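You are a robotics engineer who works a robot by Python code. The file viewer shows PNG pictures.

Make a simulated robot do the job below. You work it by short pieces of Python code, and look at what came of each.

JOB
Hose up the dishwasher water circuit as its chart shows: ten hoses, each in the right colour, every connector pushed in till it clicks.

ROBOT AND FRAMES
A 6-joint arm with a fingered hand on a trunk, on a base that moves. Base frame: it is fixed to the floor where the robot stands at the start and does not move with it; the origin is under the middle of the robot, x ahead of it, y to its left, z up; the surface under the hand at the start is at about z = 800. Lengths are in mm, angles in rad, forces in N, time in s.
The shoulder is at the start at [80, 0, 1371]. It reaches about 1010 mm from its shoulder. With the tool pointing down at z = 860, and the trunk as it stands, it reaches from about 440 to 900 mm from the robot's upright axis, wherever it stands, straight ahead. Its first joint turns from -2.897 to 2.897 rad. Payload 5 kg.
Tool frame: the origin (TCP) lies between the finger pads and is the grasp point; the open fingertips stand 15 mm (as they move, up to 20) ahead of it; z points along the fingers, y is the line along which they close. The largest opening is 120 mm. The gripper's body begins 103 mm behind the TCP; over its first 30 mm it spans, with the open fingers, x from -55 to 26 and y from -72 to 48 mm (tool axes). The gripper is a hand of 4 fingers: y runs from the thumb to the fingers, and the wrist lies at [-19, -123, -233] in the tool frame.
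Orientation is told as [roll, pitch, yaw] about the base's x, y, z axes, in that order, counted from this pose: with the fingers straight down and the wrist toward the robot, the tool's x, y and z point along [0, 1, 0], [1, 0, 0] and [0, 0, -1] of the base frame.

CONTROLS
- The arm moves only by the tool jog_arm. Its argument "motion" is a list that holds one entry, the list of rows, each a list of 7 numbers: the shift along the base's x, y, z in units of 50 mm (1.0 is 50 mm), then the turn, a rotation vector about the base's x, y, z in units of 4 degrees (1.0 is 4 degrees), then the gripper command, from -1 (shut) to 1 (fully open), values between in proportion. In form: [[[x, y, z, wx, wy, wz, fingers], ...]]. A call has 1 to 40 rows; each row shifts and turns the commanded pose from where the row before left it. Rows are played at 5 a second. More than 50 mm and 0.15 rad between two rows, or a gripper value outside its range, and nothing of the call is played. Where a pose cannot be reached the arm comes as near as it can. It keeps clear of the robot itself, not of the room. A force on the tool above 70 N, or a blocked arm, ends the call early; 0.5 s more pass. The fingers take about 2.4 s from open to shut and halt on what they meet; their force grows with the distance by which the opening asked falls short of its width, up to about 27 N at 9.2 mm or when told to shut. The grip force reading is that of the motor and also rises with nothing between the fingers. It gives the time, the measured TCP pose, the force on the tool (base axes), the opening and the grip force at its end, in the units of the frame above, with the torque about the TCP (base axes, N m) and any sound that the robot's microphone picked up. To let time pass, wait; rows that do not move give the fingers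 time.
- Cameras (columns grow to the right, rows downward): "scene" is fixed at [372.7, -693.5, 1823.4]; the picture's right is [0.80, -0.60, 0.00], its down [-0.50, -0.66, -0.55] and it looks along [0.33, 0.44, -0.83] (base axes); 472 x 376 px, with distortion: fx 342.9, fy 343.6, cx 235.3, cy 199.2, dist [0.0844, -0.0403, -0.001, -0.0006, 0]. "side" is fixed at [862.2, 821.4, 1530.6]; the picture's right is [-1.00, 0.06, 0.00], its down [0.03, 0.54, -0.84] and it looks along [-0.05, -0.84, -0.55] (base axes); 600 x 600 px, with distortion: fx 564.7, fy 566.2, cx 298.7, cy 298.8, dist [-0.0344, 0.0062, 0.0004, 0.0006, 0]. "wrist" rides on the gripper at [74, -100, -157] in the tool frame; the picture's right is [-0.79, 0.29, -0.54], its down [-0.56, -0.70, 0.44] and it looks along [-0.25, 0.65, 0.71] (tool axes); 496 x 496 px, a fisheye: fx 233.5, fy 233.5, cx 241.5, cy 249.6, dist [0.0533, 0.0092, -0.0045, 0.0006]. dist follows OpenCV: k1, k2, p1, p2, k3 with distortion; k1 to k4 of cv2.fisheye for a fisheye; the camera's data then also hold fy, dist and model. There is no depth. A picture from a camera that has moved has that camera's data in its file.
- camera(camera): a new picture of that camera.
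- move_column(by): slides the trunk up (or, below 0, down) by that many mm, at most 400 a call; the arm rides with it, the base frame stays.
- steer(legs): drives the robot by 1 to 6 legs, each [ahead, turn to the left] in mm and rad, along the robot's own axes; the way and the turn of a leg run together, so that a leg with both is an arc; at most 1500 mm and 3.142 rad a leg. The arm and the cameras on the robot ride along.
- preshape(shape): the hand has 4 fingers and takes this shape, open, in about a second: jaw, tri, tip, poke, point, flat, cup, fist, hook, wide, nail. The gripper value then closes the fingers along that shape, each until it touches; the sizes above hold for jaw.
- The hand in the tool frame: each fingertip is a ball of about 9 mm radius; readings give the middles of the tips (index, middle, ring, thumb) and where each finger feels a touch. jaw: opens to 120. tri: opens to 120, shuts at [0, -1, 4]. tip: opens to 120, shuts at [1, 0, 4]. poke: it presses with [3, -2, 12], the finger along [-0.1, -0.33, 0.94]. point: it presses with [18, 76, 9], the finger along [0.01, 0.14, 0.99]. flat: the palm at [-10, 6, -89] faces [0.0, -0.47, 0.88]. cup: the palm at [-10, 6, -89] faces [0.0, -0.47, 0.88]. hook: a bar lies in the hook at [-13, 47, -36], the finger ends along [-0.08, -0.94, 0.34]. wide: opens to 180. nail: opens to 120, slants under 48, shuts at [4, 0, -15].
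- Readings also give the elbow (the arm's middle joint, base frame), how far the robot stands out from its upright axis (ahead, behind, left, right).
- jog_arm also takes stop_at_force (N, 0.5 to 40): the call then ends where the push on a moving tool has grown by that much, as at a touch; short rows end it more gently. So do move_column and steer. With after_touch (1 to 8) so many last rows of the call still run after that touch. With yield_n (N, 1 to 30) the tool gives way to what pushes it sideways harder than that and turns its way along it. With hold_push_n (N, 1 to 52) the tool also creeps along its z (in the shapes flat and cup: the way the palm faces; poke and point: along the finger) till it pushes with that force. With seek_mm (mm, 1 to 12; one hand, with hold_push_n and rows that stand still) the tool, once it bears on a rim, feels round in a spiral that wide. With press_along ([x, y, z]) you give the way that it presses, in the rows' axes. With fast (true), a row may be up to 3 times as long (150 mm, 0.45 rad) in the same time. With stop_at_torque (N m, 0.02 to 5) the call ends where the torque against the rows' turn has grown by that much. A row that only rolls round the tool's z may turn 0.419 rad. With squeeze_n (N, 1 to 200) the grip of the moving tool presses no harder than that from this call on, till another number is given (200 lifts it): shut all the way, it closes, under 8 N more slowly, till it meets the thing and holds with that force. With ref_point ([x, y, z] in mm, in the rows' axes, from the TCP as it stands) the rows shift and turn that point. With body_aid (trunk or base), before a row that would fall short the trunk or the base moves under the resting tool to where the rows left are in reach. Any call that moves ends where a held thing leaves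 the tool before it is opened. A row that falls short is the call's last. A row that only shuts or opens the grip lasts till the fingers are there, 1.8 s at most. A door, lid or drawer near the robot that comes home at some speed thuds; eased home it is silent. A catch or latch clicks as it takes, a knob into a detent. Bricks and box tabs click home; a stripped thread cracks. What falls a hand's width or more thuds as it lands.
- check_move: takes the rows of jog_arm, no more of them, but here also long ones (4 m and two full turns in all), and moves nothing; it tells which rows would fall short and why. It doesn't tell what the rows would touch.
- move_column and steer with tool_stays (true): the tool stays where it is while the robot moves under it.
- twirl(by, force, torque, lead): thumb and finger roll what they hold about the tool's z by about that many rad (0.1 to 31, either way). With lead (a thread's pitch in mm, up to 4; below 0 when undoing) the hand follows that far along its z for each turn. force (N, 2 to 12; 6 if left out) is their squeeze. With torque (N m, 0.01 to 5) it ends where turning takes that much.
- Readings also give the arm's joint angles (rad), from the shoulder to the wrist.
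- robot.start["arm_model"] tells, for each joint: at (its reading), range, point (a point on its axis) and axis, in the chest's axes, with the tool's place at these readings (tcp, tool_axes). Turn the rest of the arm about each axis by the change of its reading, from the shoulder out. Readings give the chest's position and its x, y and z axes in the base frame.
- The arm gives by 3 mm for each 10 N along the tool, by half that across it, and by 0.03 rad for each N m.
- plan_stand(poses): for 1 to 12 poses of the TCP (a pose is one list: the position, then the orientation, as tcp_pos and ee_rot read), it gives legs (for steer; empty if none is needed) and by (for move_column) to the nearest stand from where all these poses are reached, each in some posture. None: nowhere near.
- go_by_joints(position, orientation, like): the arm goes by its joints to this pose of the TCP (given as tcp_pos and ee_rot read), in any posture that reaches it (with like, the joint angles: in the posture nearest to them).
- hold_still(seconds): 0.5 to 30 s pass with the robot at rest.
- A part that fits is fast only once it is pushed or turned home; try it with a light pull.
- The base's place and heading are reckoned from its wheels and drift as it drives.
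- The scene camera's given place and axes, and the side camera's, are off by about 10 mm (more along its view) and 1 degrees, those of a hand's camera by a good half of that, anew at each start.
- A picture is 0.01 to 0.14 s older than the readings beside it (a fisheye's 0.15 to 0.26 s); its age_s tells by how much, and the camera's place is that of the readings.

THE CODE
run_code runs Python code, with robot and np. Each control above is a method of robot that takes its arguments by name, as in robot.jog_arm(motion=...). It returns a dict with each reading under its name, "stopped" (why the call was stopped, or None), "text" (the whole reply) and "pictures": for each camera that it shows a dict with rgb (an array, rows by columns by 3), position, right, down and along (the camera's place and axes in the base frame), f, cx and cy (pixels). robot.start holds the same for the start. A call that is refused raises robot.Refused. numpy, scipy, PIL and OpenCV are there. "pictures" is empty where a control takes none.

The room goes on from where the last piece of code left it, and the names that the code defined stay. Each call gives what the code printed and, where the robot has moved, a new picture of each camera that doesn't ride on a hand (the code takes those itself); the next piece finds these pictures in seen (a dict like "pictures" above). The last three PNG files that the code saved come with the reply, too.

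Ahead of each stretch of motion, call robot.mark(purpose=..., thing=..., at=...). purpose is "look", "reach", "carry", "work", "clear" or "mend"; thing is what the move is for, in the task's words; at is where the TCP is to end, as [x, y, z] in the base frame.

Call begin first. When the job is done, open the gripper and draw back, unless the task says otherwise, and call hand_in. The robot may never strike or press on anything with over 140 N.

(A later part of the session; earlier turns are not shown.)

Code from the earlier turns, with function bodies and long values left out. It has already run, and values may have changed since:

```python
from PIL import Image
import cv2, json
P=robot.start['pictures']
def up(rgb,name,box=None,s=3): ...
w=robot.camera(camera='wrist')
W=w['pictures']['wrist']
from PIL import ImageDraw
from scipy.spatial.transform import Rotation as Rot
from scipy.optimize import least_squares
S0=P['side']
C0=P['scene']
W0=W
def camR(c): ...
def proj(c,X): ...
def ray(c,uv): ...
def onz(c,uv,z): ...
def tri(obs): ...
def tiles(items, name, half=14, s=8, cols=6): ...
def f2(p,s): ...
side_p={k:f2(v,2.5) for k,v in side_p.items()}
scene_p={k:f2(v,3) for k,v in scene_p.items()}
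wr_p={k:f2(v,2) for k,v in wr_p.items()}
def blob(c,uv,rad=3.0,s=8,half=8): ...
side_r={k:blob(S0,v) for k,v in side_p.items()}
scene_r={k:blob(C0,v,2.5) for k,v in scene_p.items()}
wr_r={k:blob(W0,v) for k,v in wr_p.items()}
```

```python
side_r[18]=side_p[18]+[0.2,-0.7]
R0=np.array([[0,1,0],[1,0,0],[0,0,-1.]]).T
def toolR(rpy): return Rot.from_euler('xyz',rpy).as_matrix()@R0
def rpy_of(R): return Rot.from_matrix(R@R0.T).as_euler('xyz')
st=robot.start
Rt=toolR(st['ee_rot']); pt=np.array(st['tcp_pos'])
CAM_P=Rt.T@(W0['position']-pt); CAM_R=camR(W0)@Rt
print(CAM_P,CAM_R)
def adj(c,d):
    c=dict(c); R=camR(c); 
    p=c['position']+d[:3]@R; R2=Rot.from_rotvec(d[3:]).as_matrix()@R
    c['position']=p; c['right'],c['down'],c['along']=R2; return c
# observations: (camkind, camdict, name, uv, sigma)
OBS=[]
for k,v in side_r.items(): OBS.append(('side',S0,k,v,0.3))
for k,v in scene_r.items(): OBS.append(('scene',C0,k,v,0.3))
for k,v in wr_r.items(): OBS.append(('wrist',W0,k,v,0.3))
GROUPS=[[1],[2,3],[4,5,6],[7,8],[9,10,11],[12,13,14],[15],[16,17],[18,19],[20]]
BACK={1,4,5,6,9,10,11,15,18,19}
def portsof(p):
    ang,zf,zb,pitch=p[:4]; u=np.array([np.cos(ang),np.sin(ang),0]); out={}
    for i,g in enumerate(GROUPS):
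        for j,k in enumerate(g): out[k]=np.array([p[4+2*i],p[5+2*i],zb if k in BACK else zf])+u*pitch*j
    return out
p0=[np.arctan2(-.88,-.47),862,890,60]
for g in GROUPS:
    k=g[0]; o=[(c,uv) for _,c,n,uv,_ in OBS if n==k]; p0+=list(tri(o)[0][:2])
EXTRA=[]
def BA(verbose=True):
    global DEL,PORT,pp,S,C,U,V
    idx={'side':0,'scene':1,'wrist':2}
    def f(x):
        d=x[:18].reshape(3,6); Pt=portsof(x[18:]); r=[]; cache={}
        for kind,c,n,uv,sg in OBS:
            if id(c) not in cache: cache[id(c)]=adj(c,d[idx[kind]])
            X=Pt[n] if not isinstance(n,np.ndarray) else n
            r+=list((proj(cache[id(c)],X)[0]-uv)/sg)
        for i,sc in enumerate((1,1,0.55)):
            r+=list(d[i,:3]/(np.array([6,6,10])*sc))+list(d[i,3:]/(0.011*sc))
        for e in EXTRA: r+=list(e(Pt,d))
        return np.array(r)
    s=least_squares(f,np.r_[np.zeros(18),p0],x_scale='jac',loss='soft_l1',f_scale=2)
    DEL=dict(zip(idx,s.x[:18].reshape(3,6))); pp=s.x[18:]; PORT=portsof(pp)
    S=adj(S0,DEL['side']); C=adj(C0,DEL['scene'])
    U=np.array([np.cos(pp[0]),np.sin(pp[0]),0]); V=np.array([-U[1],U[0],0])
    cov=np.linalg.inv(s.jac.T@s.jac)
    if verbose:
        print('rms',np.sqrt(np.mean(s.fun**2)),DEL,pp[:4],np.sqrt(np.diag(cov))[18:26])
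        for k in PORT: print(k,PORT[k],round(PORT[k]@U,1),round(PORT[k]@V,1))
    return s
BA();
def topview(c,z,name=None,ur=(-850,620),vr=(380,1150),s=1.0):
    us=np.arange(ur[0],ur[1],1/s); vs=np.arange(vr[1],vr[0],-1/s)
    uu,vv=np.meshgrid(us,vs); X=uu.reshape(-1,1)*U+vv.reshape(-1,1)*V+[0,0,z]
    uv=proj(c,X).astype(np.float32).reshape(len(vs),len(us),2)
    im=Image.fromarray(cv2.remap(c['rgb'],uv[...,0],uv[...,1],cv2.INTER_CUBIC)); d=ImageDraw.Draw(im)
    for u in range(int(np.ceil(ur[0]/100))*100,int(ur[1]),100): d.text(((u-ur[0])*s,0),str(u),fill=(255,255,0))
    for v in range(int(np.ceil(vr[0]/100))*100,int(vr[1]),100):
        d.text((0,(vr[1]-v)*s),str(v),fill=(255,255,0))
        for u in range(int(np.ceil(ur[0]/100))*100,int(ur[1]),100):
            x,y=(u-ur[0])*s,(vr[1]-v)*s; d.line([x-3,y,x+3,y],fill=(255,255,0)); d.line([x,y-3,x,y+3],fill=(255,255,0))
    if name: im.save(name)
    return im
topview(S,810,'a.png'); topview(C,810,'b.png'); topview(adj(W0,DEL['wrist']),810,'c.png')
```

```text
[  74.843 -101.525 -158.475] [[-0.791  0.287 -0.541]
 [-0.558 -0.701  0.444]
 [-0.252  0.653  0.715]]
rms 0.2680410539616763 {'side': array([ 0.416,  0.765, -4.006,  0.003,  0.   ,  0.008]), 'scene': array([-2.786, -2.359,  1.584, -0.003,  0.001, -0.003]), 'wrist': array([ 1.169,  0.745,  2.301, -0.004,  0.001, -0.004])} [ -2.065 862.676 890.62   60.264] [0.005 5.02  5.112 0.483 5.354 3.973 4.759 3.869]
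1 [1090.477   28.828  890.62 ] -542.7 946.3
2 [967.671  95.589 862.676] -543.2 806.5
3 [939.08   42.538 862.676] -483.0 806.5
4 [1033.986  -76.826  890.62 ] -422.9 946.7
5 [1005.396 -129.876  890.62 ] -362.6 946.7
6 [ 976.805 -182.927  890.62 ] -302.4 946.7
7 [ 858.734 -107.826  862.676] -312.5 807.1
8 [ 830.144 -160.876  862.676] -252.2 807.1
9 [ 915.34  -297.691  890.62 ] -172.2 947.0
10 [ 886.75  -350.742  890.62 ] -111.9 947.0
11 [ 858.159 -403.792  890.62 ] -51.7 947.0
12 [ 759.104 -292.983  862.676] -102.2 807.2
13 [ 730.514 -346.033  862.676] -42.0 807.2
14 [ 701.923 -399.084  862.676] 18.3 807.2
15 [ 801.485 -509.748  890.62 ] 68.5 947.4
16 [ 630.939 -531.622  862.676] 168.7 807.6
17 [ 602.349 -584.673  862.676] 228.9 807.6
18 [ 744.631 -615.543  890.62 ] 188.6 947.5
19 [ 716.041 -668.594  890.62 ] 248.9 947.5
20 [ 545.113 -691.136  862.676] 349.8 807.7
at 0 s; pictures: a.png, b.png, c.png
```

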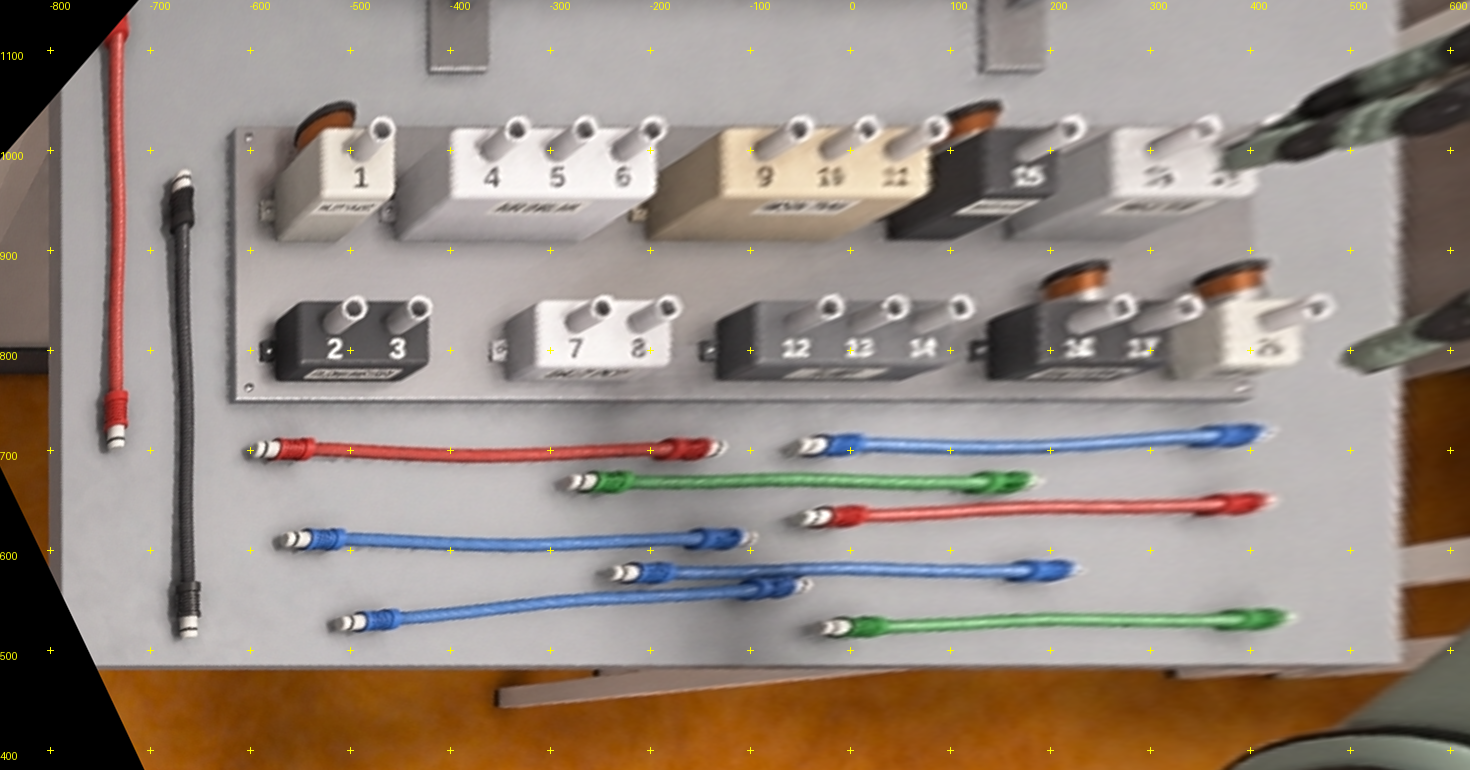

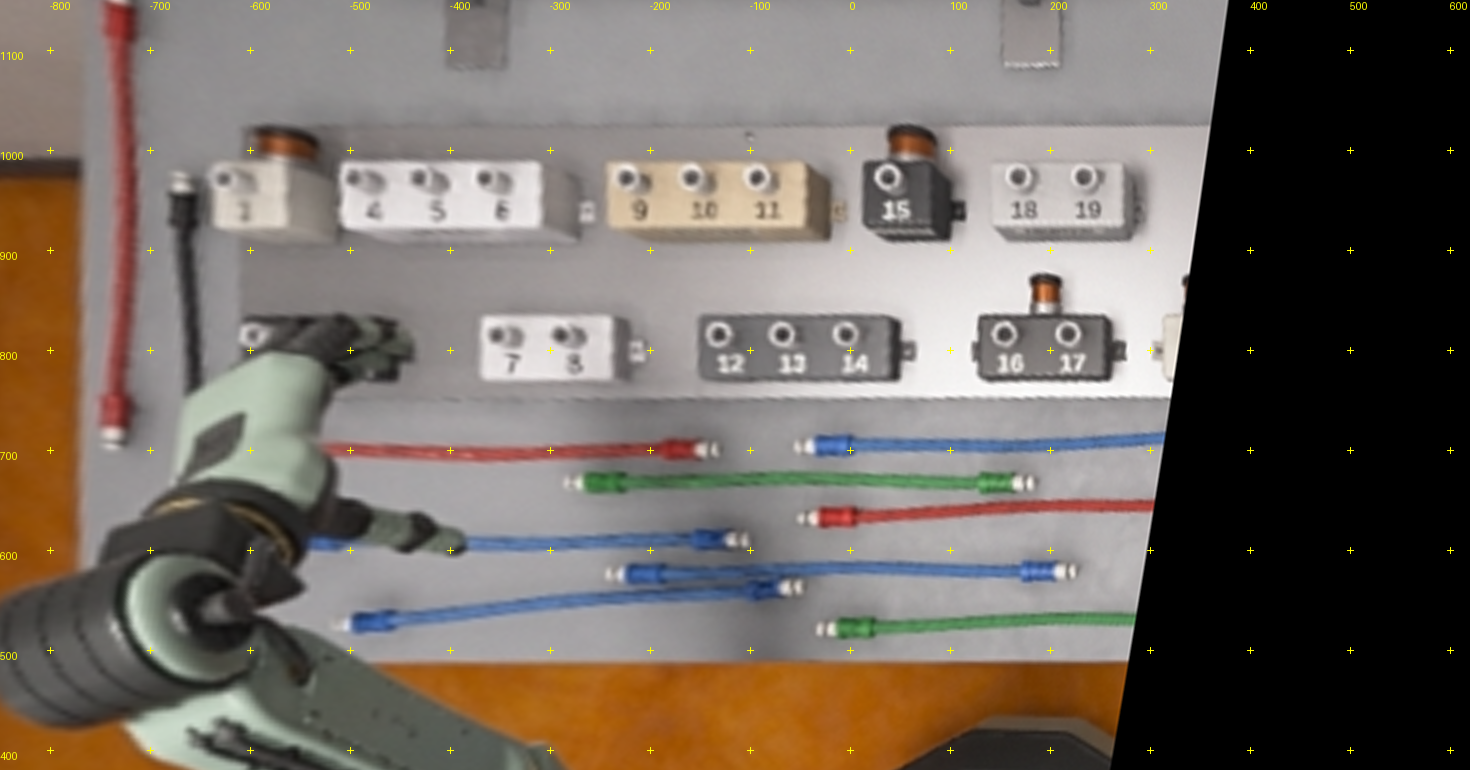

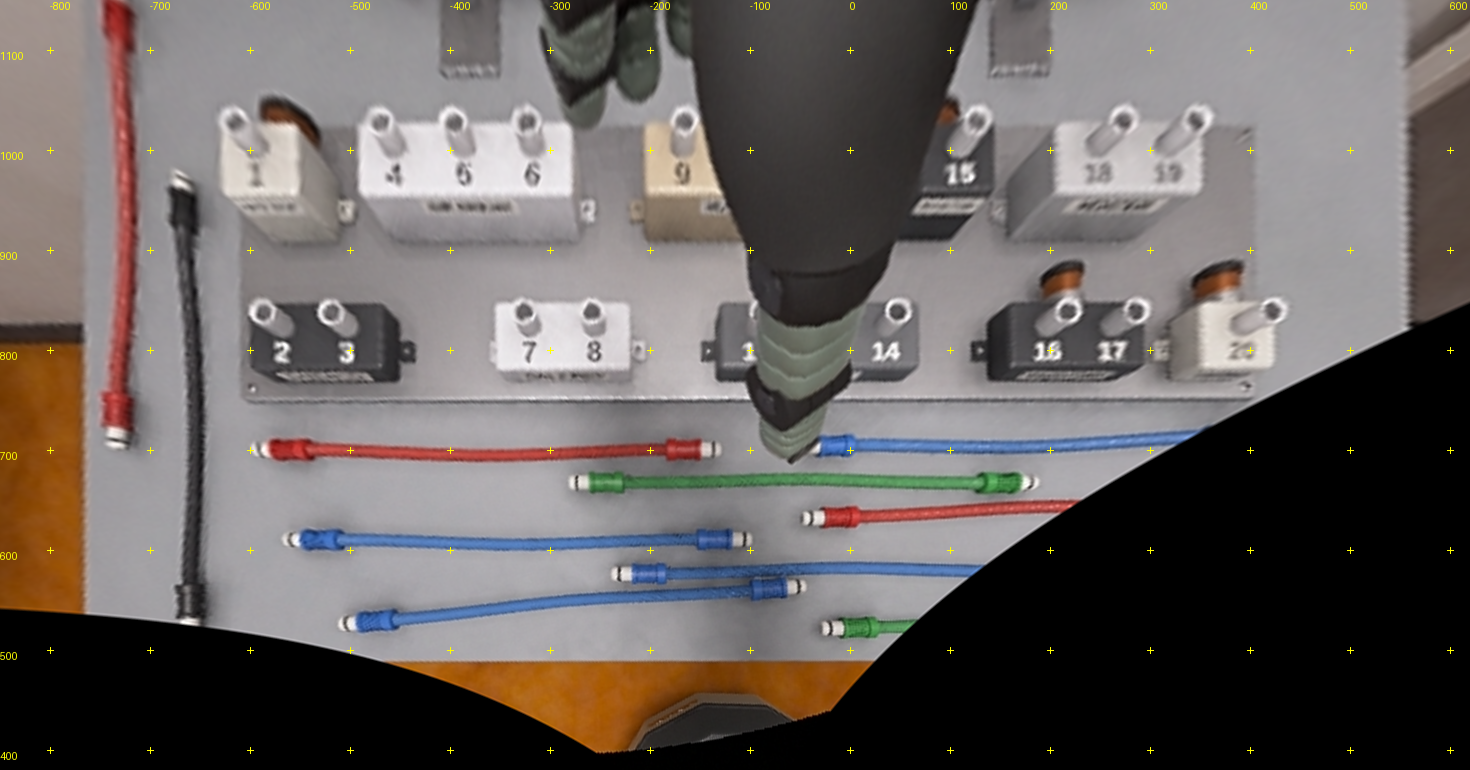

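```python
Z=np.array([0,0,1.]); 
def T2B(p): p=np.array(p,float); return p[...,0:1]*U+p[...,1:2]*V+p[...,2:3]*Z
def B2T(p): p=np.array(p,float); return np.stack([p@U,p@V,p@Z],-1)
Wc=adj(W0,DEL['wrist'])
for nm,o in {'chart TL':[(S,f2((118,205),2.5)),(C,f2((1130,36),3)),(Wc,f2((725,131),2))],
 'chart BL':[(S,f2((270,648),2.5)),(C,f2((979,326),3)),(Wc,f2((533,307),2))],
 'chart BR':[(S,f2((667,390),2.5)),(C,f2((1233,890),3))],
 'screw':[(S,f2((546,1118),2.5)),(Wc,f2((203,349),2))],
 'tablecorner':[(S,f2((716,445),2.5))]}.items():
    if len(o)>1: X,r=tri(o); print(nm,B2T(X),r)
print('base pts',B2T(onz(C,[f2((432,1010),3),f2((400,915),3),f2((290,845),3),f2((110,975),3),f2((160,1110),3)],280)))
print('base pts side',B2T(onz(S,[f2((1225,1310),2.5),f2((1255,1225),2.5),f2((1385,1152),2.5)],280)))
print('leg',B2T(onz(S,[f2((1098,1022),2.5)],0)))
AM=st['arm_model']; JI=[0,1,3,4,5,6]
Q0=np.array(AM['at'])[JI]; AX=np.array(AM['axis'])[JI]; AX/=np.linalg.norm(AX,axis=1)[:,None]; PT=np.array(AM['point'])[JI]; RNG=np.array(AM['range'])[JI]
TR=np.array(AM['tool_axes']).T; TP=np.array(AM['tcp'])
def rodr(a,t):
    K=np.array([[0,-a[2],a[1]],[a[2],0,-a[0]],[-a[1],a[0],0]]); return np.eye(3)+np.sin(t)*K+(1-np.cos(t))*K@K
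def fk(q,full=False):
    R=np.eye(3); t=np.zeros(3); pts=[]; axs=[]
    for i in range(6):
        pts.append(R@PT[i]+t); axs.append(R@AX[i])
        Ri=rodr(AX[i],q[i]-Q0[i]); t=t+R@(PT[i]-Ri@PT[i]); R=R@Ri
    if full: return R@TP+t,R@TR,np.array(pts),np.array(axs)
    return R@TP+t,R@TR
p,R,pts,axs=fk(np.zeros(6),True); print(p,R,pts,axs,sep='\n')
topview(Wc,810,'a.png',ur=(-260,-80),vr=(540,730),s=6)
topview(S,810,'b.png',ur=(-780,-620),vr=(490,790),s=4)
up(S0['rgb'],'c.png',box=(300,30,470,220),s=6)
```

```text
chart TL [-430.143 1163.749 1321.73 ] [-0.36   0.257 -0.873 -0.504  0.765  0.683]
chart BL [-431.552 1103.53  1000.452] [-0.335 -0.328 -0.442  0.744 -0.104 -0.161]
chart BR [ 227.613 1106.993  999.501] [-0.344 -0.205 -0.261  0.206]
screw [-599.177  764.006  806.997] [ 0.196  0.128  0.301 -0.176]
base pts [[  38.163  321.422  280.   ]
 [-103.024  274.886  280.   ]
 [-239.165  108.575  280.   ]
 [ -86.875 -124.188  280.   ]
 [ 102.581  -30.432  280.   ]]
base pts side [[-131.359  295.885  280.   ]
 [ -10.692  284.515  280.   ]
 [ 155.831  164.917  280.   ]]
leg [[526.35  544.613   0.   ]]
[   37.846    19.603 -1008.993]
[[ 0.     0.799 -0.602]
 [ 1.     0.     0.   ]
 [ 0.    -0.602 -0.799]]
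[[  79.8      0.1    103.1  ]
 [  79.891    0.13    -1.9  ]
 [ 118.577    0.032 -408.992]
 [  79.85     0.06  -517.805]
 [  79.876    0.099 -748.948]
 [  79.865    0.123 -818.929]]
[[ 0. -0. -1.]
 [-0. -1.  0.]
 [-0. -1.  0.]
 [ 0.  0. -1.]
 [-0. -1. -0.]
 [ 0.  0. -1.]]
at 0 s; pictures: a.png, b.png, c.png
```

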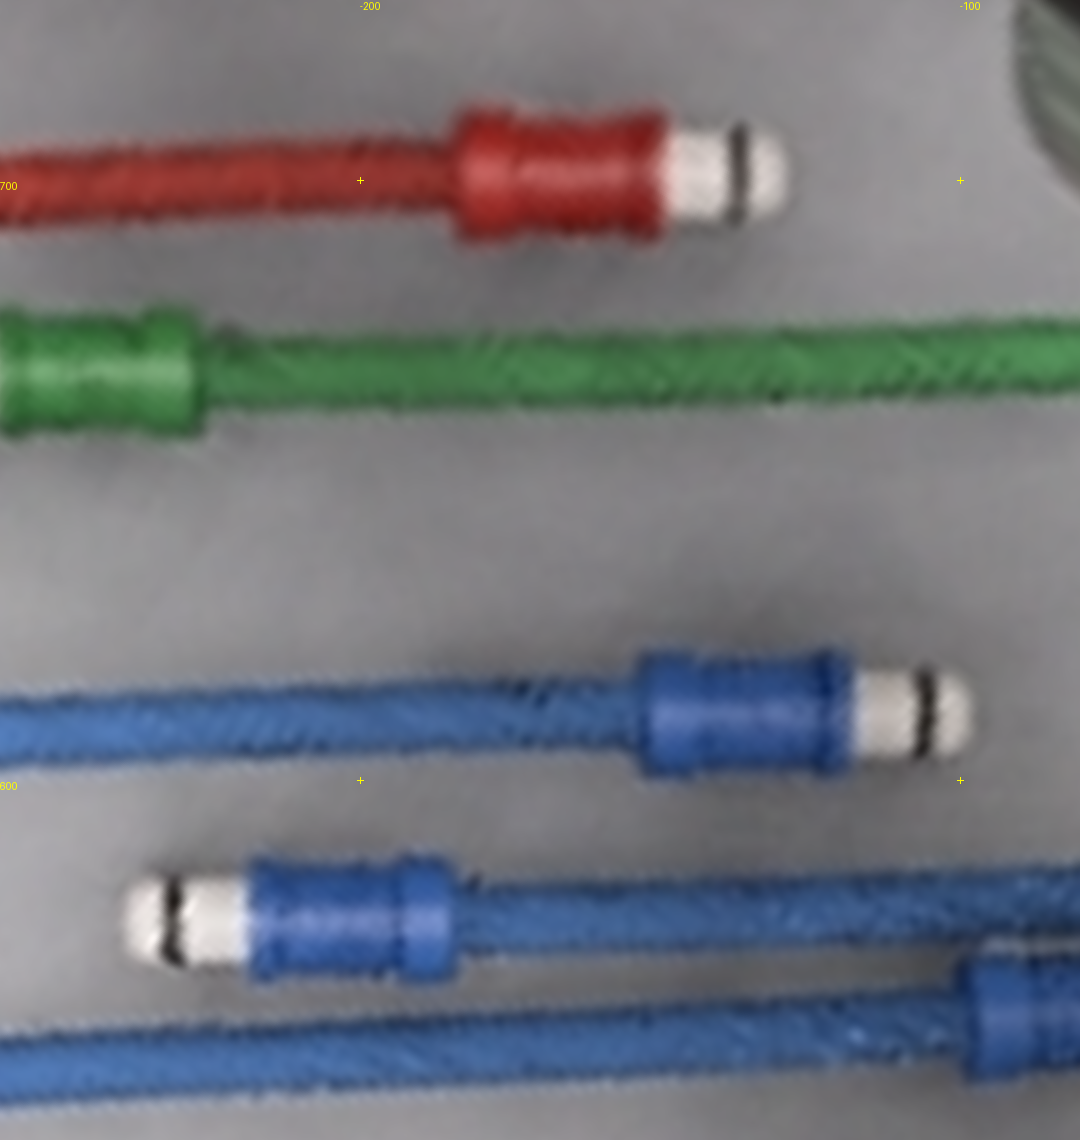

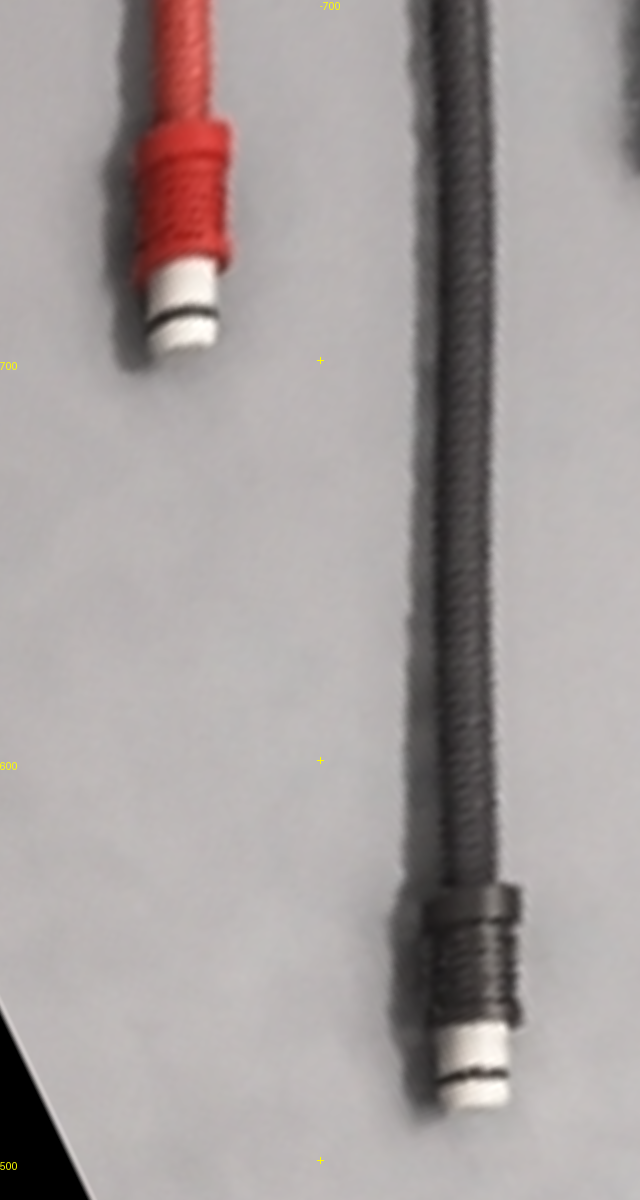

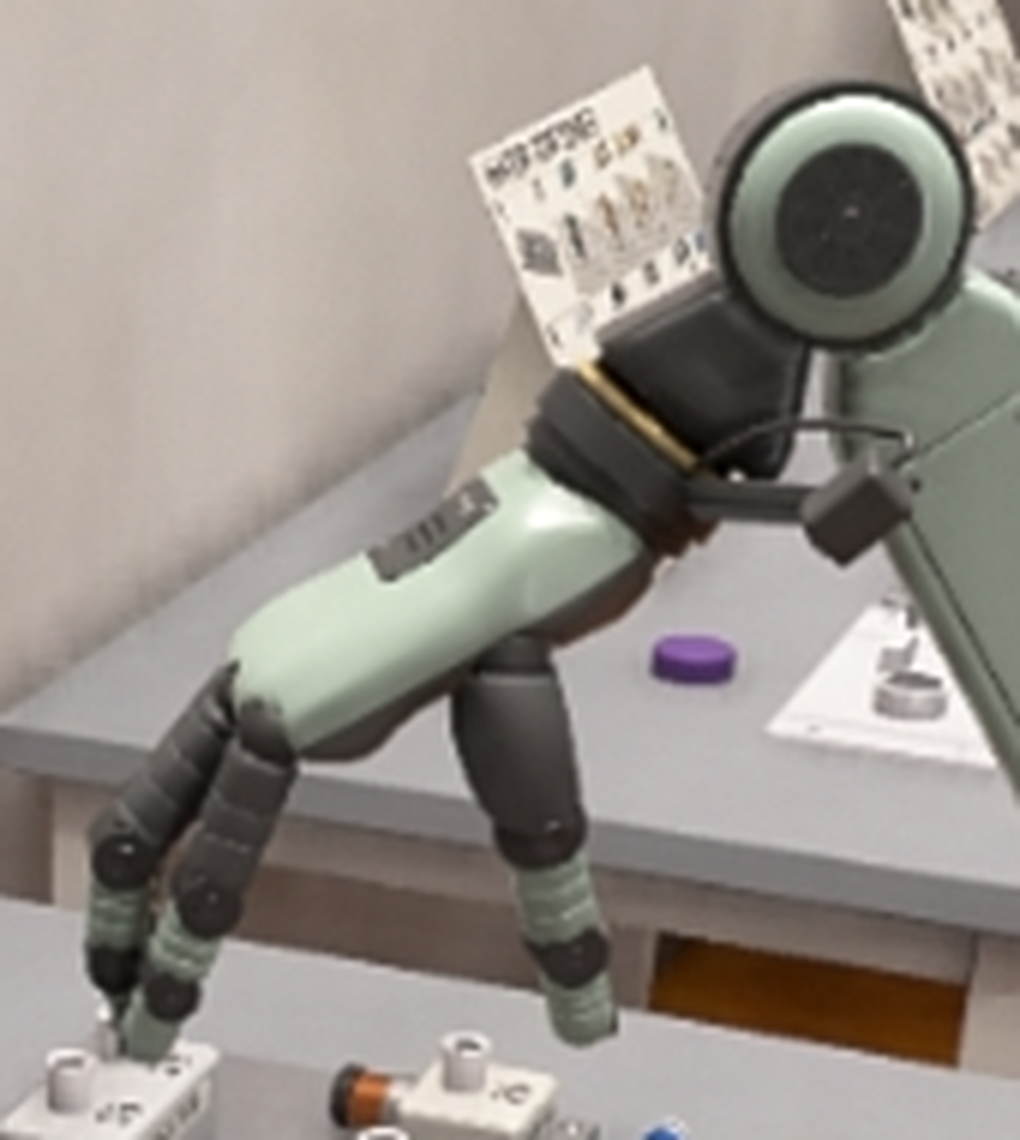

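```python
robot.mark(purpose='reach',thing='red hose connector',at=T2B([-15,632,812]).tolist())
r=robot.preshape(shape='tip'); print(r['text'])
w=robot.camera(camera='wrist')['pictures']['wrist']; s_=robot.camera(camera='side')['pictures']['side']
up(w['rgb'],'a.png',s=2); up(s_['rgb'],'b.png',box=(300,30,470,220),s=6)
```

```text
time_s: 0.9
tcp_pos: [695.6, -161.3, 1113.6]
ee_rot: [-0.001, 0.0, 0.001]
ft_force: [0.0, -0.1, -0.6]
moment: [0.02, 0.03, -0.01]
gripper_width: 115.9
grip_force: 0.1
shape: tip
fingertips: [[0.0, 64.2, 5.6], [-12.4, -3.0, -49.7], [-32.4, -9.5, -63.3], [0.2, -69.5, 2.2]]
joint angles: [0.349, 0.717, 0.0, 1.806, 0.218, -1.901, -0.211]
elbow: [361.2, -101.1, 1091.8]
trunk travel left (down, up): [-650.0, 190.0]
robot x, y, heading: [3.5, -1.8, -0.0]
stands out: [773.0, 296.0, 338.0, 338.0]
chest position: [-0.2, -0.5, 1372.6]
chest axes: [[1.0, 0.0, 0.0], [0.0, 1.0, 0.0001], [0.0, -0.0001, 1.0]]
at 1 s; pictures: scene, side, a.png, b.png
```

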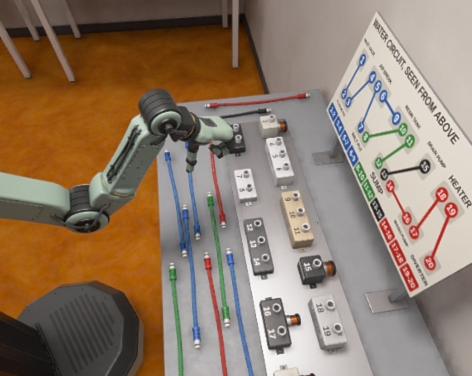

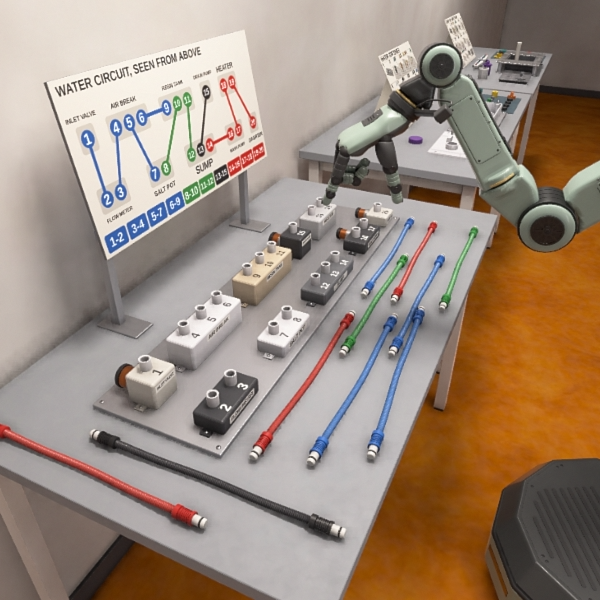

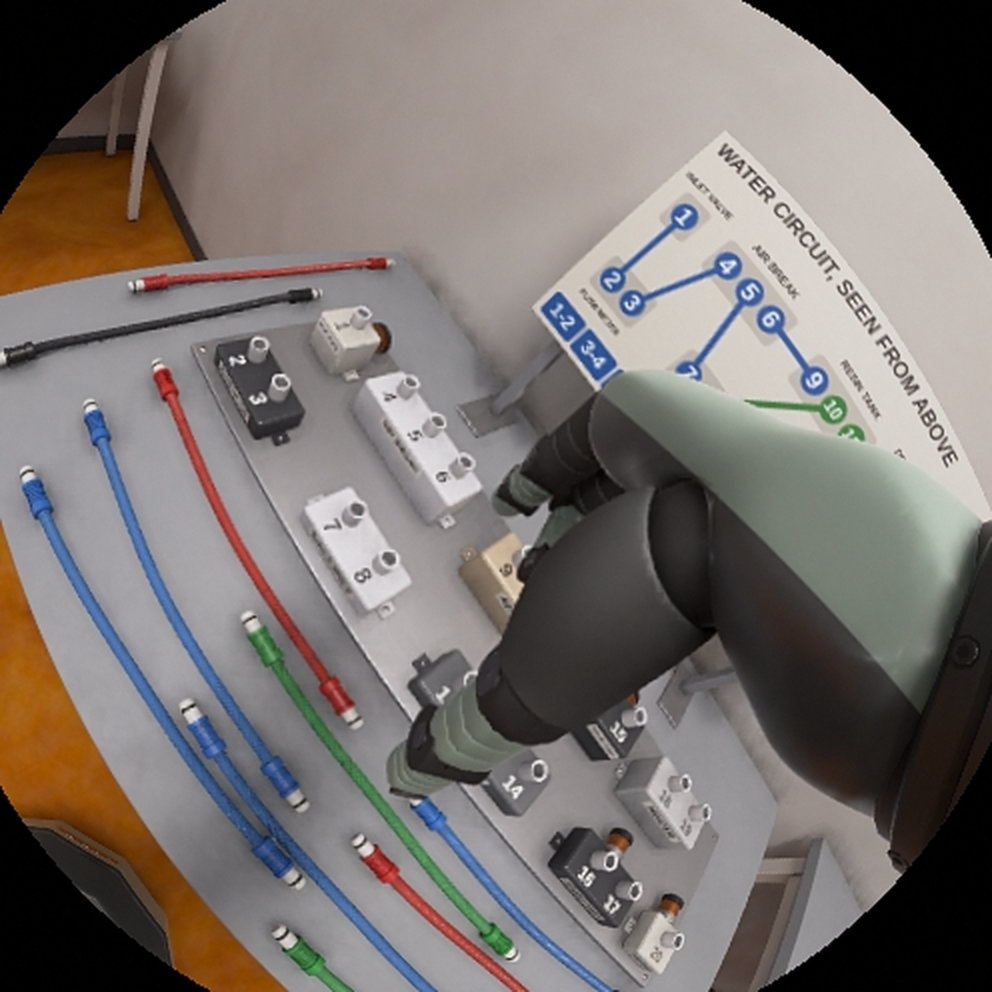

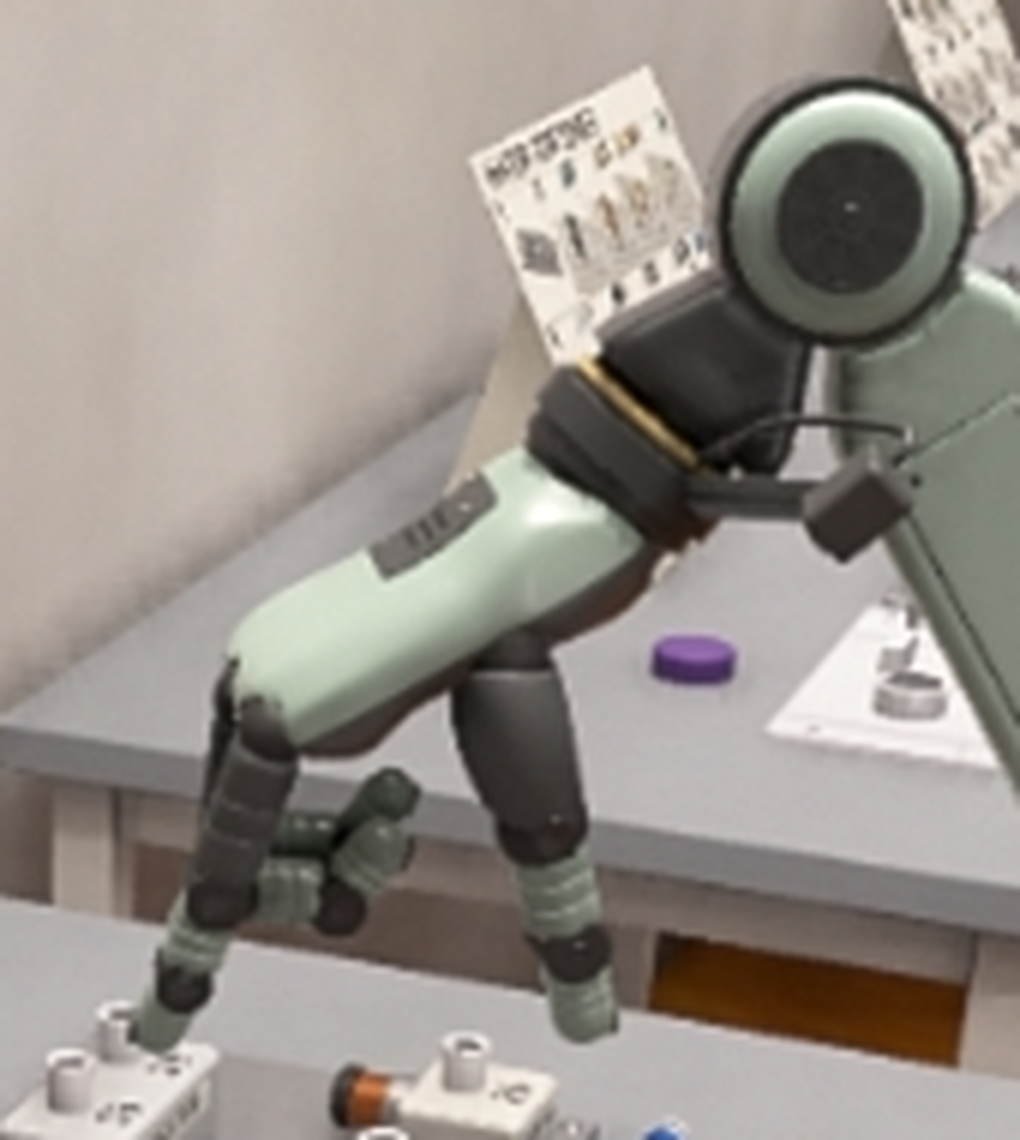

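```python
_,RZ0,pts0,_=fk(np.zeros(6),True); pz0=fk(np.zeros(6))[0]
SH=pts0[1].copy(); EL=pts0[2].copy(); WR=pts0[4].copy()
WT=RZ0.T@(WR-pz0); print(WT)
L1=np.hypot(*(EL-SH)[[0,2]]); L2=np.hypot(*(WR-EL)[[0,2]])
a1=np.arctan2((EL-SH)[0],-(EL-SH)[2]); a2=np.arctan2((WR-EL)[0],-(WR-EL)[2])
def Ry(t): return rodr(np.array([0,-1.,0]),t)
def Rz(t): return rodr(np.array([0,0,-1.]),t)
def ik(p,R):
    # chest frame; returns list of q
    w=p+R@WT-SH; q1=-np.arctan2(w[1],w[0]); r=np.hypot(w[0],w[1]); D=np.hypot(r,w[2])
    c=(D*D-L1*L1-L2*L2)/(2*L1*L2)
    if abs(c)>1: return []
    g=np.arccos(c); q3=g+a1-a2
    q2=np.arctan2(r,-w[2])-np.arctan2(L2*np.sin(g),L1+L2*np.cos(g))-a1
    M=(Rz(q1)@Ry(q2+q3)).T@R@RZ0.T
    a,b,cc=Rot.from_matrix(M).as_euler('ZYZ')
    wrap=lambda x:(x+np.pi)%(2*np.pi)-np.pi
    return [np.array([q1,q2,q3,-a,-b,-cc]),np.array([q1,q2,q3,wrap(-a+np.pi),b,wrap(-cc+np.pi)])]
print(ik(TP,TR),Q0)
def margin(q):
    m=np.minimum(q-RNG[:,0],RNG[:,1]-q); m[2]=min(q[2]-0.4,RNG[2,1]-q[2]); return min(m.min(),abs(q[4])-0.1)
def graspR(d,y,th):
    d=np.array(d,float); d/=np.linalg.norm(d); y=np.array(y,float); y=y-d*(y@d); y/=np.linalg.norm(y); e=np.cross(y,d)
    return np.c_[np.sin(th)*d+np.cos(th)*e,y,np.cos(th)*d-np.sin(th)*e]
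TH=np.radians(56)
def hdir(a): a=np.radians(a); return np.cos(a)*U+np.sin(a)*V   # azimuth in the table frame
def insR(az,th=None):  # az: where the hand stands seen from the port (180 left, 270 front)
    e=hdir(az); return graspR(-Z,np.cross(-Z,e),TH if th is None else th)
def pickR(d,th=None): d=np.array(d,float); return graspR(d,np.cross(d,Z),TH if th is None else th)
print(B2T(insR(180).T),B2T(pickR(-U).T))
def solve(p,R,stand):
    # stand: u,v of base axis, heading (table azimuth deg), chest z
    h=hdir(stand[2]); Rc=np.c_[h,np.cross(Z,h),Z]; o=T2B([stand[0],stand[1],stand[3]])
    s=ik(Rc.T@(p-o),Rc.T@R)
    return s[0] if s else None
PICK={'R2':((-13,632),180),'R1':((-562,700),180),'R3':((-733,738),270),'K':((-662,548),270),'G2':((6,522),180),'G1':((-246,668),180),'B4':((-20,705),180),'B3':((-203,576),180),'B1':((-532,610),180),'B2':((-477,530),180)}
JOBS=[('R2',19,20),('R1',18,17),('R3',16,14),('K',15,13),('G2',11,12),('G1',10,8),('B4',9,6),('B3',5,7),('B1',4,3),('B2',1,2)]
def poses_for(j):
    h,a,b=j; (u,v),az=PICK[h]; out=[('pick',T2B([u,v,812]),pickR(hdir(az)))]
    out.append(('in1',PORT[a]+[0,0,15],insR(195)))
    out.append(('in1up',PORT[a]+[0,0,100],insR(195)))
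    pb=B2T(PORT[b])
    out.append(('g2',T2B([pb[0],670,815]),pickR(-V)))
    out.append(('in2',PORT[b]+[0,0,15],insR(255 if b!=6 else 200)))
    return out
for j in JOBS:
    print(j)
    ps=poses_for(j)
    for zc in (1372,):
      for v in (0,100,200,300):
        line=''
        for u in range(-700,301,50):
            m=[]
            for n,p,R in ps:
                q=solve(p,R,(u,v,90,zc)); m.append(-1 if q is None else margin(q))
            line+=('#' if min(m)>0.1 else '+' if min(m)>0 else str(int(np.argmin(m))))
        print('  ',zc,v,line)
```

```text
[ -19.465 -122.87  -233.011]
[array([ 0.349,  0.715,  1.807,  0.219, -1.899, -0.212]), array([ 0.349,  0.715,  1.807, -2.923,  1.899,  2.93 ])] [ 0.349  0.715  1.807  0.219 -1.899 -0.212]
[[-0.559  0.    -0.829]
 [ 0.     1.     0.   ]
 [ 0.829 -0.    -0.559]] [[-0.829 -0.     0.559]
 [ 0.     1.     0.   ]
 [-0.559  0.    -0.829]]
('R2', 19, 20)
   1372 0 000000011111111111111
   1372 100 000000111133333333333
   1372 200 000001133333333333333
   1372 300 000011333333333333333
('R1', 18, 17)
   1372 0 111111111111111000000
   1372 100 111111111333333300000
   1372 200 111111333333333333000
   1372 300 111133333333333333300
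('R3', 16, 14)
   1372 0 000000000000000000000
   1372 100 000000000000000000000
   1372 200 111133300000000000000
   1372 300 111333333330000000000
('K', 15, 13)
   1372 0 111111110000000000000
   1372 100 111111133333000000000
   1372 200 111133333333330000000
   1372 300 113333333333333000000
('G2', 11, 12)
   1372 0 000000111111111111111
   1372 100 000003333333++###1111
   1372 200 0000033333333333+###1
   1372 300 00000333333333333+###
('G1', 10, 8)
   1372 0 000111111111111111111
   1372 100 001333333++###3311111
   1372 200 0333333333333+####111
   1372 300 33333333333333+#####1
('B4', 9, 6)
   1372 0 000000000111111111111
   1372 100 00000003++##+43111111
   1372 200 000000333333+##441111
   1372 300 0000033333333+###4411
('B3', 5, 7)
   1372 0 000111111111111111111
   1372 100 00333333+++1111111111
   1372 200 033333333333+11111111
   1372 300 3333333333333+#111111
('B1', 4, 3)
   1372 0 111111111111111110000
   1372 100 33333+###111111111000
   1372 200 33333333++##111111100
   1372 300 333333333+####1111110
('B2', 1, 2)
   1372 0 111111111111111111100
   1372 100 3333+##11111111111110
   1372 200 3333333++#11111111111
   1372 300 33333333+###111111111
at 1 s; pictures: none, as the robot has not moved
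```

```python
def poses_for(j):
    h,a,b=j; (u,v),az=PICK[h]; out=[('pick',T2B([u,v,812]),pickR(hdir(az)))]
    out.append(('in1',PORT[a]+[0,0,15],insR(185)))
    out.append(('in1up',PORT[a]+[0,0,120],insR(185)))
    pb=B2T(PORT[b])
    out.append(('g2',T2B([pb[0]+20,710,840]),insR(195)))
    out.append(('in2',PORT[b]+[0,0,15],insR(200)))
    return out
for stand in [(-202,272,135,1372),(-202,272,135,1300),(-450,290,180,1372)]:
    print(stand)
    for j in JOBS:
        s=''
        for n,p,R in poses_for(j):
            q=solve(p,R,stand)
            s+=f" {n}:"+('--' if q is None else str(np.round(q,1).tolist()).replace(' ',''))
        print(j,s)
```

```text
(-202, 272, 135, 1372)
('R2', 19, 20)  pick:[1.9,0.1,1.6,0.9,-1.8,-0.7] in1:[1.4,0.5,1.2,-0.2,-0.6,-1.0] in1up:[1.4,0.6,1.4,-0.2,-0.9,-1.0] g2:[1.9,0.4,1.2,0.8,-0.8,-2.1] in2:[1.8,0.5,1.2,0.7,-0.8,-2.0]
('R1', 18, 17)  pick:[0.2,-0.2,2.0,0.1,-0.9,0.7] in1:[1.3,0.5,1.3,-0.3,-0.7,-0.8] in1up:[1.3,0.5,1.5,-0.2,-1.0,-0.9] g2:[1.8,0.1,1.6,0.6,-0.8,-1.9] in2:[1.7,0.2,1.6,0.5,-0.8,-1.7]
('R3', 16, 14)  pick:-- in1:[1.4,0.1,1.7,-0.1,-0.7,-1.0] in1up:[1.4,0.2,1.9,-0.1,-1.0,-1.1] g2:[1.4,-0.3,2.0,0.1,-0.6,-1.3] in2:[1.2,-0.1,2.0,-0.0,-0.8,-1.1]
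('K', 15, 13)  pick:[0.1,0.2,1.5,0.9,-1.7,-0.6] in1:[1.1,0.3,1.5,-0.5,-0.8,-0.6] in1up:[1.1,0.4,1.7,-0.4,-1.1,-0.8] g2:[1.2,-0.4,2.1,-0.3,-0.6,-0.9] in2:[1.1,-0.2,2.0,-0.3,-0.8,-0.9]
('G2', 11, 12)  pick:[2.2,0.1,1.7,0.9,-2.0,-0.9] in1:[0.9,0.3,1.6,-0.7,-1.0,-0.4] in1up:[0.9,0.4,1.8,-0.6,-1.2,-0.6] g2:[0.9,-0.4,2.1,-0.6,-0.7,-0.5] in2:[0.9,-0.2,2.0,-0.5,-0.8,-0.7]
('G1', 10, 8)  pick:[1.4,-0.3,2.0,0.8,-1.5,-0.4] in1:[0.7,0.3,1.6,-0.8,-1.1,-0.3] in1up:[0.7,0.4,1.8,-0.7,-1.3,-0.5] g2:[0.3,-0.3,2.1,-1.0,-1.2,0.0] in2:[0.4,-0.1,2.0,-0.9,-1.1,-0.2]
('B4', 9, 6)  pick:[1.8,0.2,1.5,0.9,-1.7,-0.6] in1:[0.6,0.3,1.6,-0.9,-1.2,-0.2] in1up:[0.6,0.4,1.8,-0.8,-1.4,-0.4] g2:[0.1,-0.3,2.0,-1.0,-1.4,0.1] in2:[0.4,0.2,1.6,-0.8,-1.1,-0.3]
('B3', 5, 7)  pick:[1.8,-0.4,2.1,0.9,-1.7,-0.7] in1:[0.3,0.5,1.3,-1.0,-1.4,0.1] in1up:[0.3,0.5,1.5,-1.0,-1.5,-0.2] g2:[0.1,-0.2,2.0,-1.1,-1.4,0.1] in2:[0.2,-0.1,1.9,-0.9,-1.3,-0.1]
('B1', 4, 3)  pick:[0.1,-0.4,2.2,-0.0,-0.9,0.9] in1:[0.2,0.5,1.2,-1.1,-1.4,0.2] in1up:[0.2,0.6,1.4,-1.1,-1.6,-0.1] g2:[-0.2,0.1,1.7,-1.1,-1.7,0.2] in2:[-0.1,0.2,1.6,-1.1,-1.5,0.1]
('B2', 1, 2)  pick:[0.0,-0.7,2.3,-0.1,-0.7,1.0] in1:[0.0,0.8,0.6,-1.1,-1.5,0.4] in1up:[0.0,0.8,1.0,-1.1,-1.6,0.2] g2:[-0.3,0.2,1.5,-1.1,-1.7,0.3] in2:[-0.2,0.3,1.4,-1.1,-1.5,0.2]
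(-202, 272, 135, 1300)
('R2', 19, 20)  pick:[1.9,0.2,1.8,0.9,-2.0,-0.6] in1:[1.4,0.6,1.3,-0.2,-0.8,-1.0] in1up:[1.4,0.7,1.5,-0.1,-1.1,-1.1] g2:[1.9,0.4,1.4,0.7,-0.9,-1.9] in2:[1.8,0.5,1.4,0.6,-0.9,-1.8]
('R1', 18, 17)  pick:[0.2,-0.2,2.2,0.1,-1.1,0.8] in1:[1.3,0.5,1.5,-0.3,-0.9,-0.9] in1up:[1.3,0.6,1.6,-0.2,-1.1,-1.0] g2:[1.8,0.1,1.8,0.5,-0.9,-1.7] in2:[1.7,0.3,1.7,0.4,-1.0,-1.6]
('R3', 16, 14)  pick:[0.2,0.8,0.7,0.8,-1.6,-0.8] in1:[1.4,0.2,1.9,-0.1,-0.9,-1.1] in1up:[1.4,0.3,2.0,-0.1,-1.2,-1.1] g2:[1.4,-0.3,2.2,0.1,-0.8,-1.2] in2:[1.2,-0.0,2.1,-0.0,-1.0,-1.2]
('K', 15, 13)  pick:[0.1,0.2,1.7,0.9,-1.8,-0.4] in1:[1.1,0.4,1.7,-0.5,-1.0,-0.7] in1up:[1.1,0.5,1.8,-0.4,-1.3,-0.9] g2:[1.2,-0.3,2.3,-0.2,-0.8,-1.0] in2:[1.1,-0.1,2.2,-0.2,-1.0,-1.0]
('G2', 11, 12)  pick:[2.2,0.1,1.8,0.9,-2.2,-0.7] in1:[0.9,0.3,1.7,-0.7,-1.2,-0.5] in1up:[0.9,0.4,1.9,-0.6,-1.4,-0.7] g2:[0.9,-0.4,2.3,-0.5,-0.9,-0.7] in2:[0.9,-0.1,2.2,-0.4,-1.1,-0.8]
('G1', 10, 8)  pick:[1.4,-0.2,2.2,0.8,-1.6,-0.2] in1:[0.7,0.3,1.8,-0.7,-1.2,-0.5] in1up:[0.7,0.4,1.9,-0.7,-1.4,-0.6] g2:[0.3,-0.3,2.2,-0.9,-1.3,-0.2] in2:[0.4,-0.1,2.2,-0.8,-1.3,-0.4]
('B4', 9, 6)  pick:[1.8,0.2,1.7,0.9,-1.8,-0.5] in1:[0.6,0.3,1.7,-0.8,-1.3,-0.4] in1up:[0.6,0.5,1.9,-0.8,-1.5,-0.6] g2:[0.1,-0.2,2.2,-1.0,-1.5,-0.1] in2:[0.4,0.3,1.8,-0.8,-1.3,-0.4]
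('B3', 5, 7)  pick:[1.8,-0.3,2.3,0.9,-1.9,-0.5] in1:[0.3,0.5,1.5,-1.0,-1.5,-0.1] in1up:[0.3,0.6,1.6,-1.0,-1.6,-0.3] g2:[0.1,-0.2,2.2,-1.0,-1.5,-0.1] in2:[0.2,-0.0,2.1,-0.9,-1.4,-0.3]
('B1', 4, 3)  pick:[0.1,-0.4,2.3,-0.0,-1.1,0.9] in1:[0.2,0.6,1.3,-1.1,-1.5,-0.0] in1up:[0.2,0.7,1.5,-1.1,-1.7,-0.2] g2:[-0.2,0.1,1.8,-1.1,-1.8,0.1] in2:[-0.1,0.3,1.8,-1.1,-1.6,-0.1]
('B2', 1, 2)  pick:[0.0,-0.7,2.5,-0.1,-0.9,1.0] in1:[0.0,0.8,0.9,-1.1,-1.6,0.2] in1up:[0.0,0.9,1.1,-1.1,-1.7,-0.0] g2:[-0.3,0.2,1.7,-1.2,-1.8,0.1] in2:[-0.2,0.4,1.6,-1.1,-1.6,-0.0]
(-450, 290, 180, 1372)
('R2', 19, 20)  pick:-- in1:-- in1up:-- g2:-- in2:--
('R1', 18, 17)  pick:[1.9,-0.2,1.9,0.7,-1.3,-0.2] in1:-- in1up:-- g2:-- in2:--
('R3', 16, 14)  pick:[1.4,0.6,0.9,0.8,-1.9,-1.1] in1:[2.5,0.8,0.6,0.5,-0.4,-1.8] in1up:[2.5,0.8,1.0,0.3,-0.7,-1.5] g2:[2.6,0.3,1.4,0.6,-0.7,-1.9] in2:[2.5,0.4,1.3,0.6,-0.7,-1.8]
('K', 15, 13)  pick:[1.5,0.1,1.7,0.8,-2.2,-1.0] in1:[2.3,0.9,0.5,-0.2,-0.3,-1.0] in1up:[2.3,0.9,0.9,-0.1,-0.7,-1.1] g2:[2.5,0.2,1.6,0.5,-0.7,-1.8] in2:[2.4,0.3,1.5,0.4,-0.7,-1.7]
('G2', 11, 12)  pick:-- in1:[2.1,0.6,1.1,-0.3,-0.6,-0.8] in1up:[2.1,0.6,1.3,-0.2,-0.9,-0.9] g2:[2.4,0.0,1.7,0.4,-0.7,-1.7] in2:[2.3,0.2,1.6,0.3,-0.8,-1.5]
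('G1', 10, 8)  pick:[2.6,0.3,1.4,0.9,-1.7,-0.7] in1:[2.0,0.5,1.2,-0.4,-0.7,-0.7] in1up:[2.0,0.6,1.4,-0.3,-0.9,-0.8] g2:[2.1,-0.2,2.0,-0.0,-0.6,-1.1] in2:[2.0,-0.0,1.9,-0.1,-0.8,-1.1]
('B4', 9, 6)  pick:-- in1:[1.9,0.4,1.3,-0.5,-0.8,-0.6] in1up:[1.9,0.5,1.5,-0.4,-1.0,-0.8] g2:[2.0,-0.3,2.0,-0.3,-0.7,-0.9] in2:[1.8,0.3,1.6,-0.4,-0.8,-0.8]
('B3', 5, 7)  pick:[2.8,0.3,1.4,0.8,-1.9,-0.8] in1:[1.6,0.4,1.5,-0.8,-1.0,-0.3] in1up:[1.6,0.4,1.7,-0.7,-1.2,-0.5] g2:[1.9,-0.3,2.0,-0.3,-0.7,-0.8] in2:[1.8,-0.1,1.9,-0.3,-0.8,-0.9]
('B1', 4, 3)  pick:[2.2,-0.3,2.1,0.8,-1.5,-0.4] in1:[1.4,0.4,1.5,-0.9,-1.1,-0.2] in1up:[1.4,0.4,1.7,-0.8,-1.3,-0.4] g2:[1.3,-0.3,2.0,-0.9,-1.1,-0.1] in2:[1.3,-0.1,1.9,-0.8,-1.0,-0.4]
('B2', 1, 2)  pick:[2.6,-0.4,2.1,0.9,-1.8,-0.7] in1:[1.2,0.4,1.3,-1.0,-1.3,-0.0] in1up:[1.2,0.5,1.6,-0.9,-1.4,-0.3] g2:[1.1,-0.2,2.0,-1.0,-1.2,-0.0] in2:[1.2,-0.0,1.9,-0.9,-1.1,-0.2]
at 1 s; pictures: none, as the robot has not moved
```

```python
import time
robot.mark(purpose='reach',thing='red hose connector',at=T2B([-15,632,812]).tolist())
r=robot.steer(legs=[[340,0.29]],tool_stays=True); print(r['text'])
W1=robot.camera(camera='wrist')['pictures']['wrist']; up(W1['rgb'],'a.png',s=2)
```

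```text
time_s: 2.8
tcp_pos: [696.0, -157.9, 1112.5]
ee_rot: [-0.002, -0.003, 0.007]
ft_force: [0.1, -0.4, 0.3]
moment: [0.02, 0.02, 0.02]
gripper_width: 115.9
grip_force: 0.1
shape: tip
fingertips: [[0.0, 64.2, 5.6], [-12.0, -4.1, -54.9], [-33.0, -8.8, -64.8], [0.2, -69.5, 2.2]]
joint angles: [0.44, 0.644, 0.0, 1.972, 0.258, -1.993, -0.218]
elbow: [387.1, -98.6, 1067.3]
trunk travel left (down, up): [-650.0, 190.0]
robot x, y, heading: [49.6, 5.1, 0.046]
stands out: [715.0, 296.0, 338.0, 338.0]
chest position: [51.0, 0.7, 1373.3]
chest axes: [[0.9989, 0.0474, 0.0], [-0.0474, 0.9989, 0.0], [0.0, 0.0, 1.0]]
cut short: leg 1
at 3 s; pictures: scene, side, a.png
```

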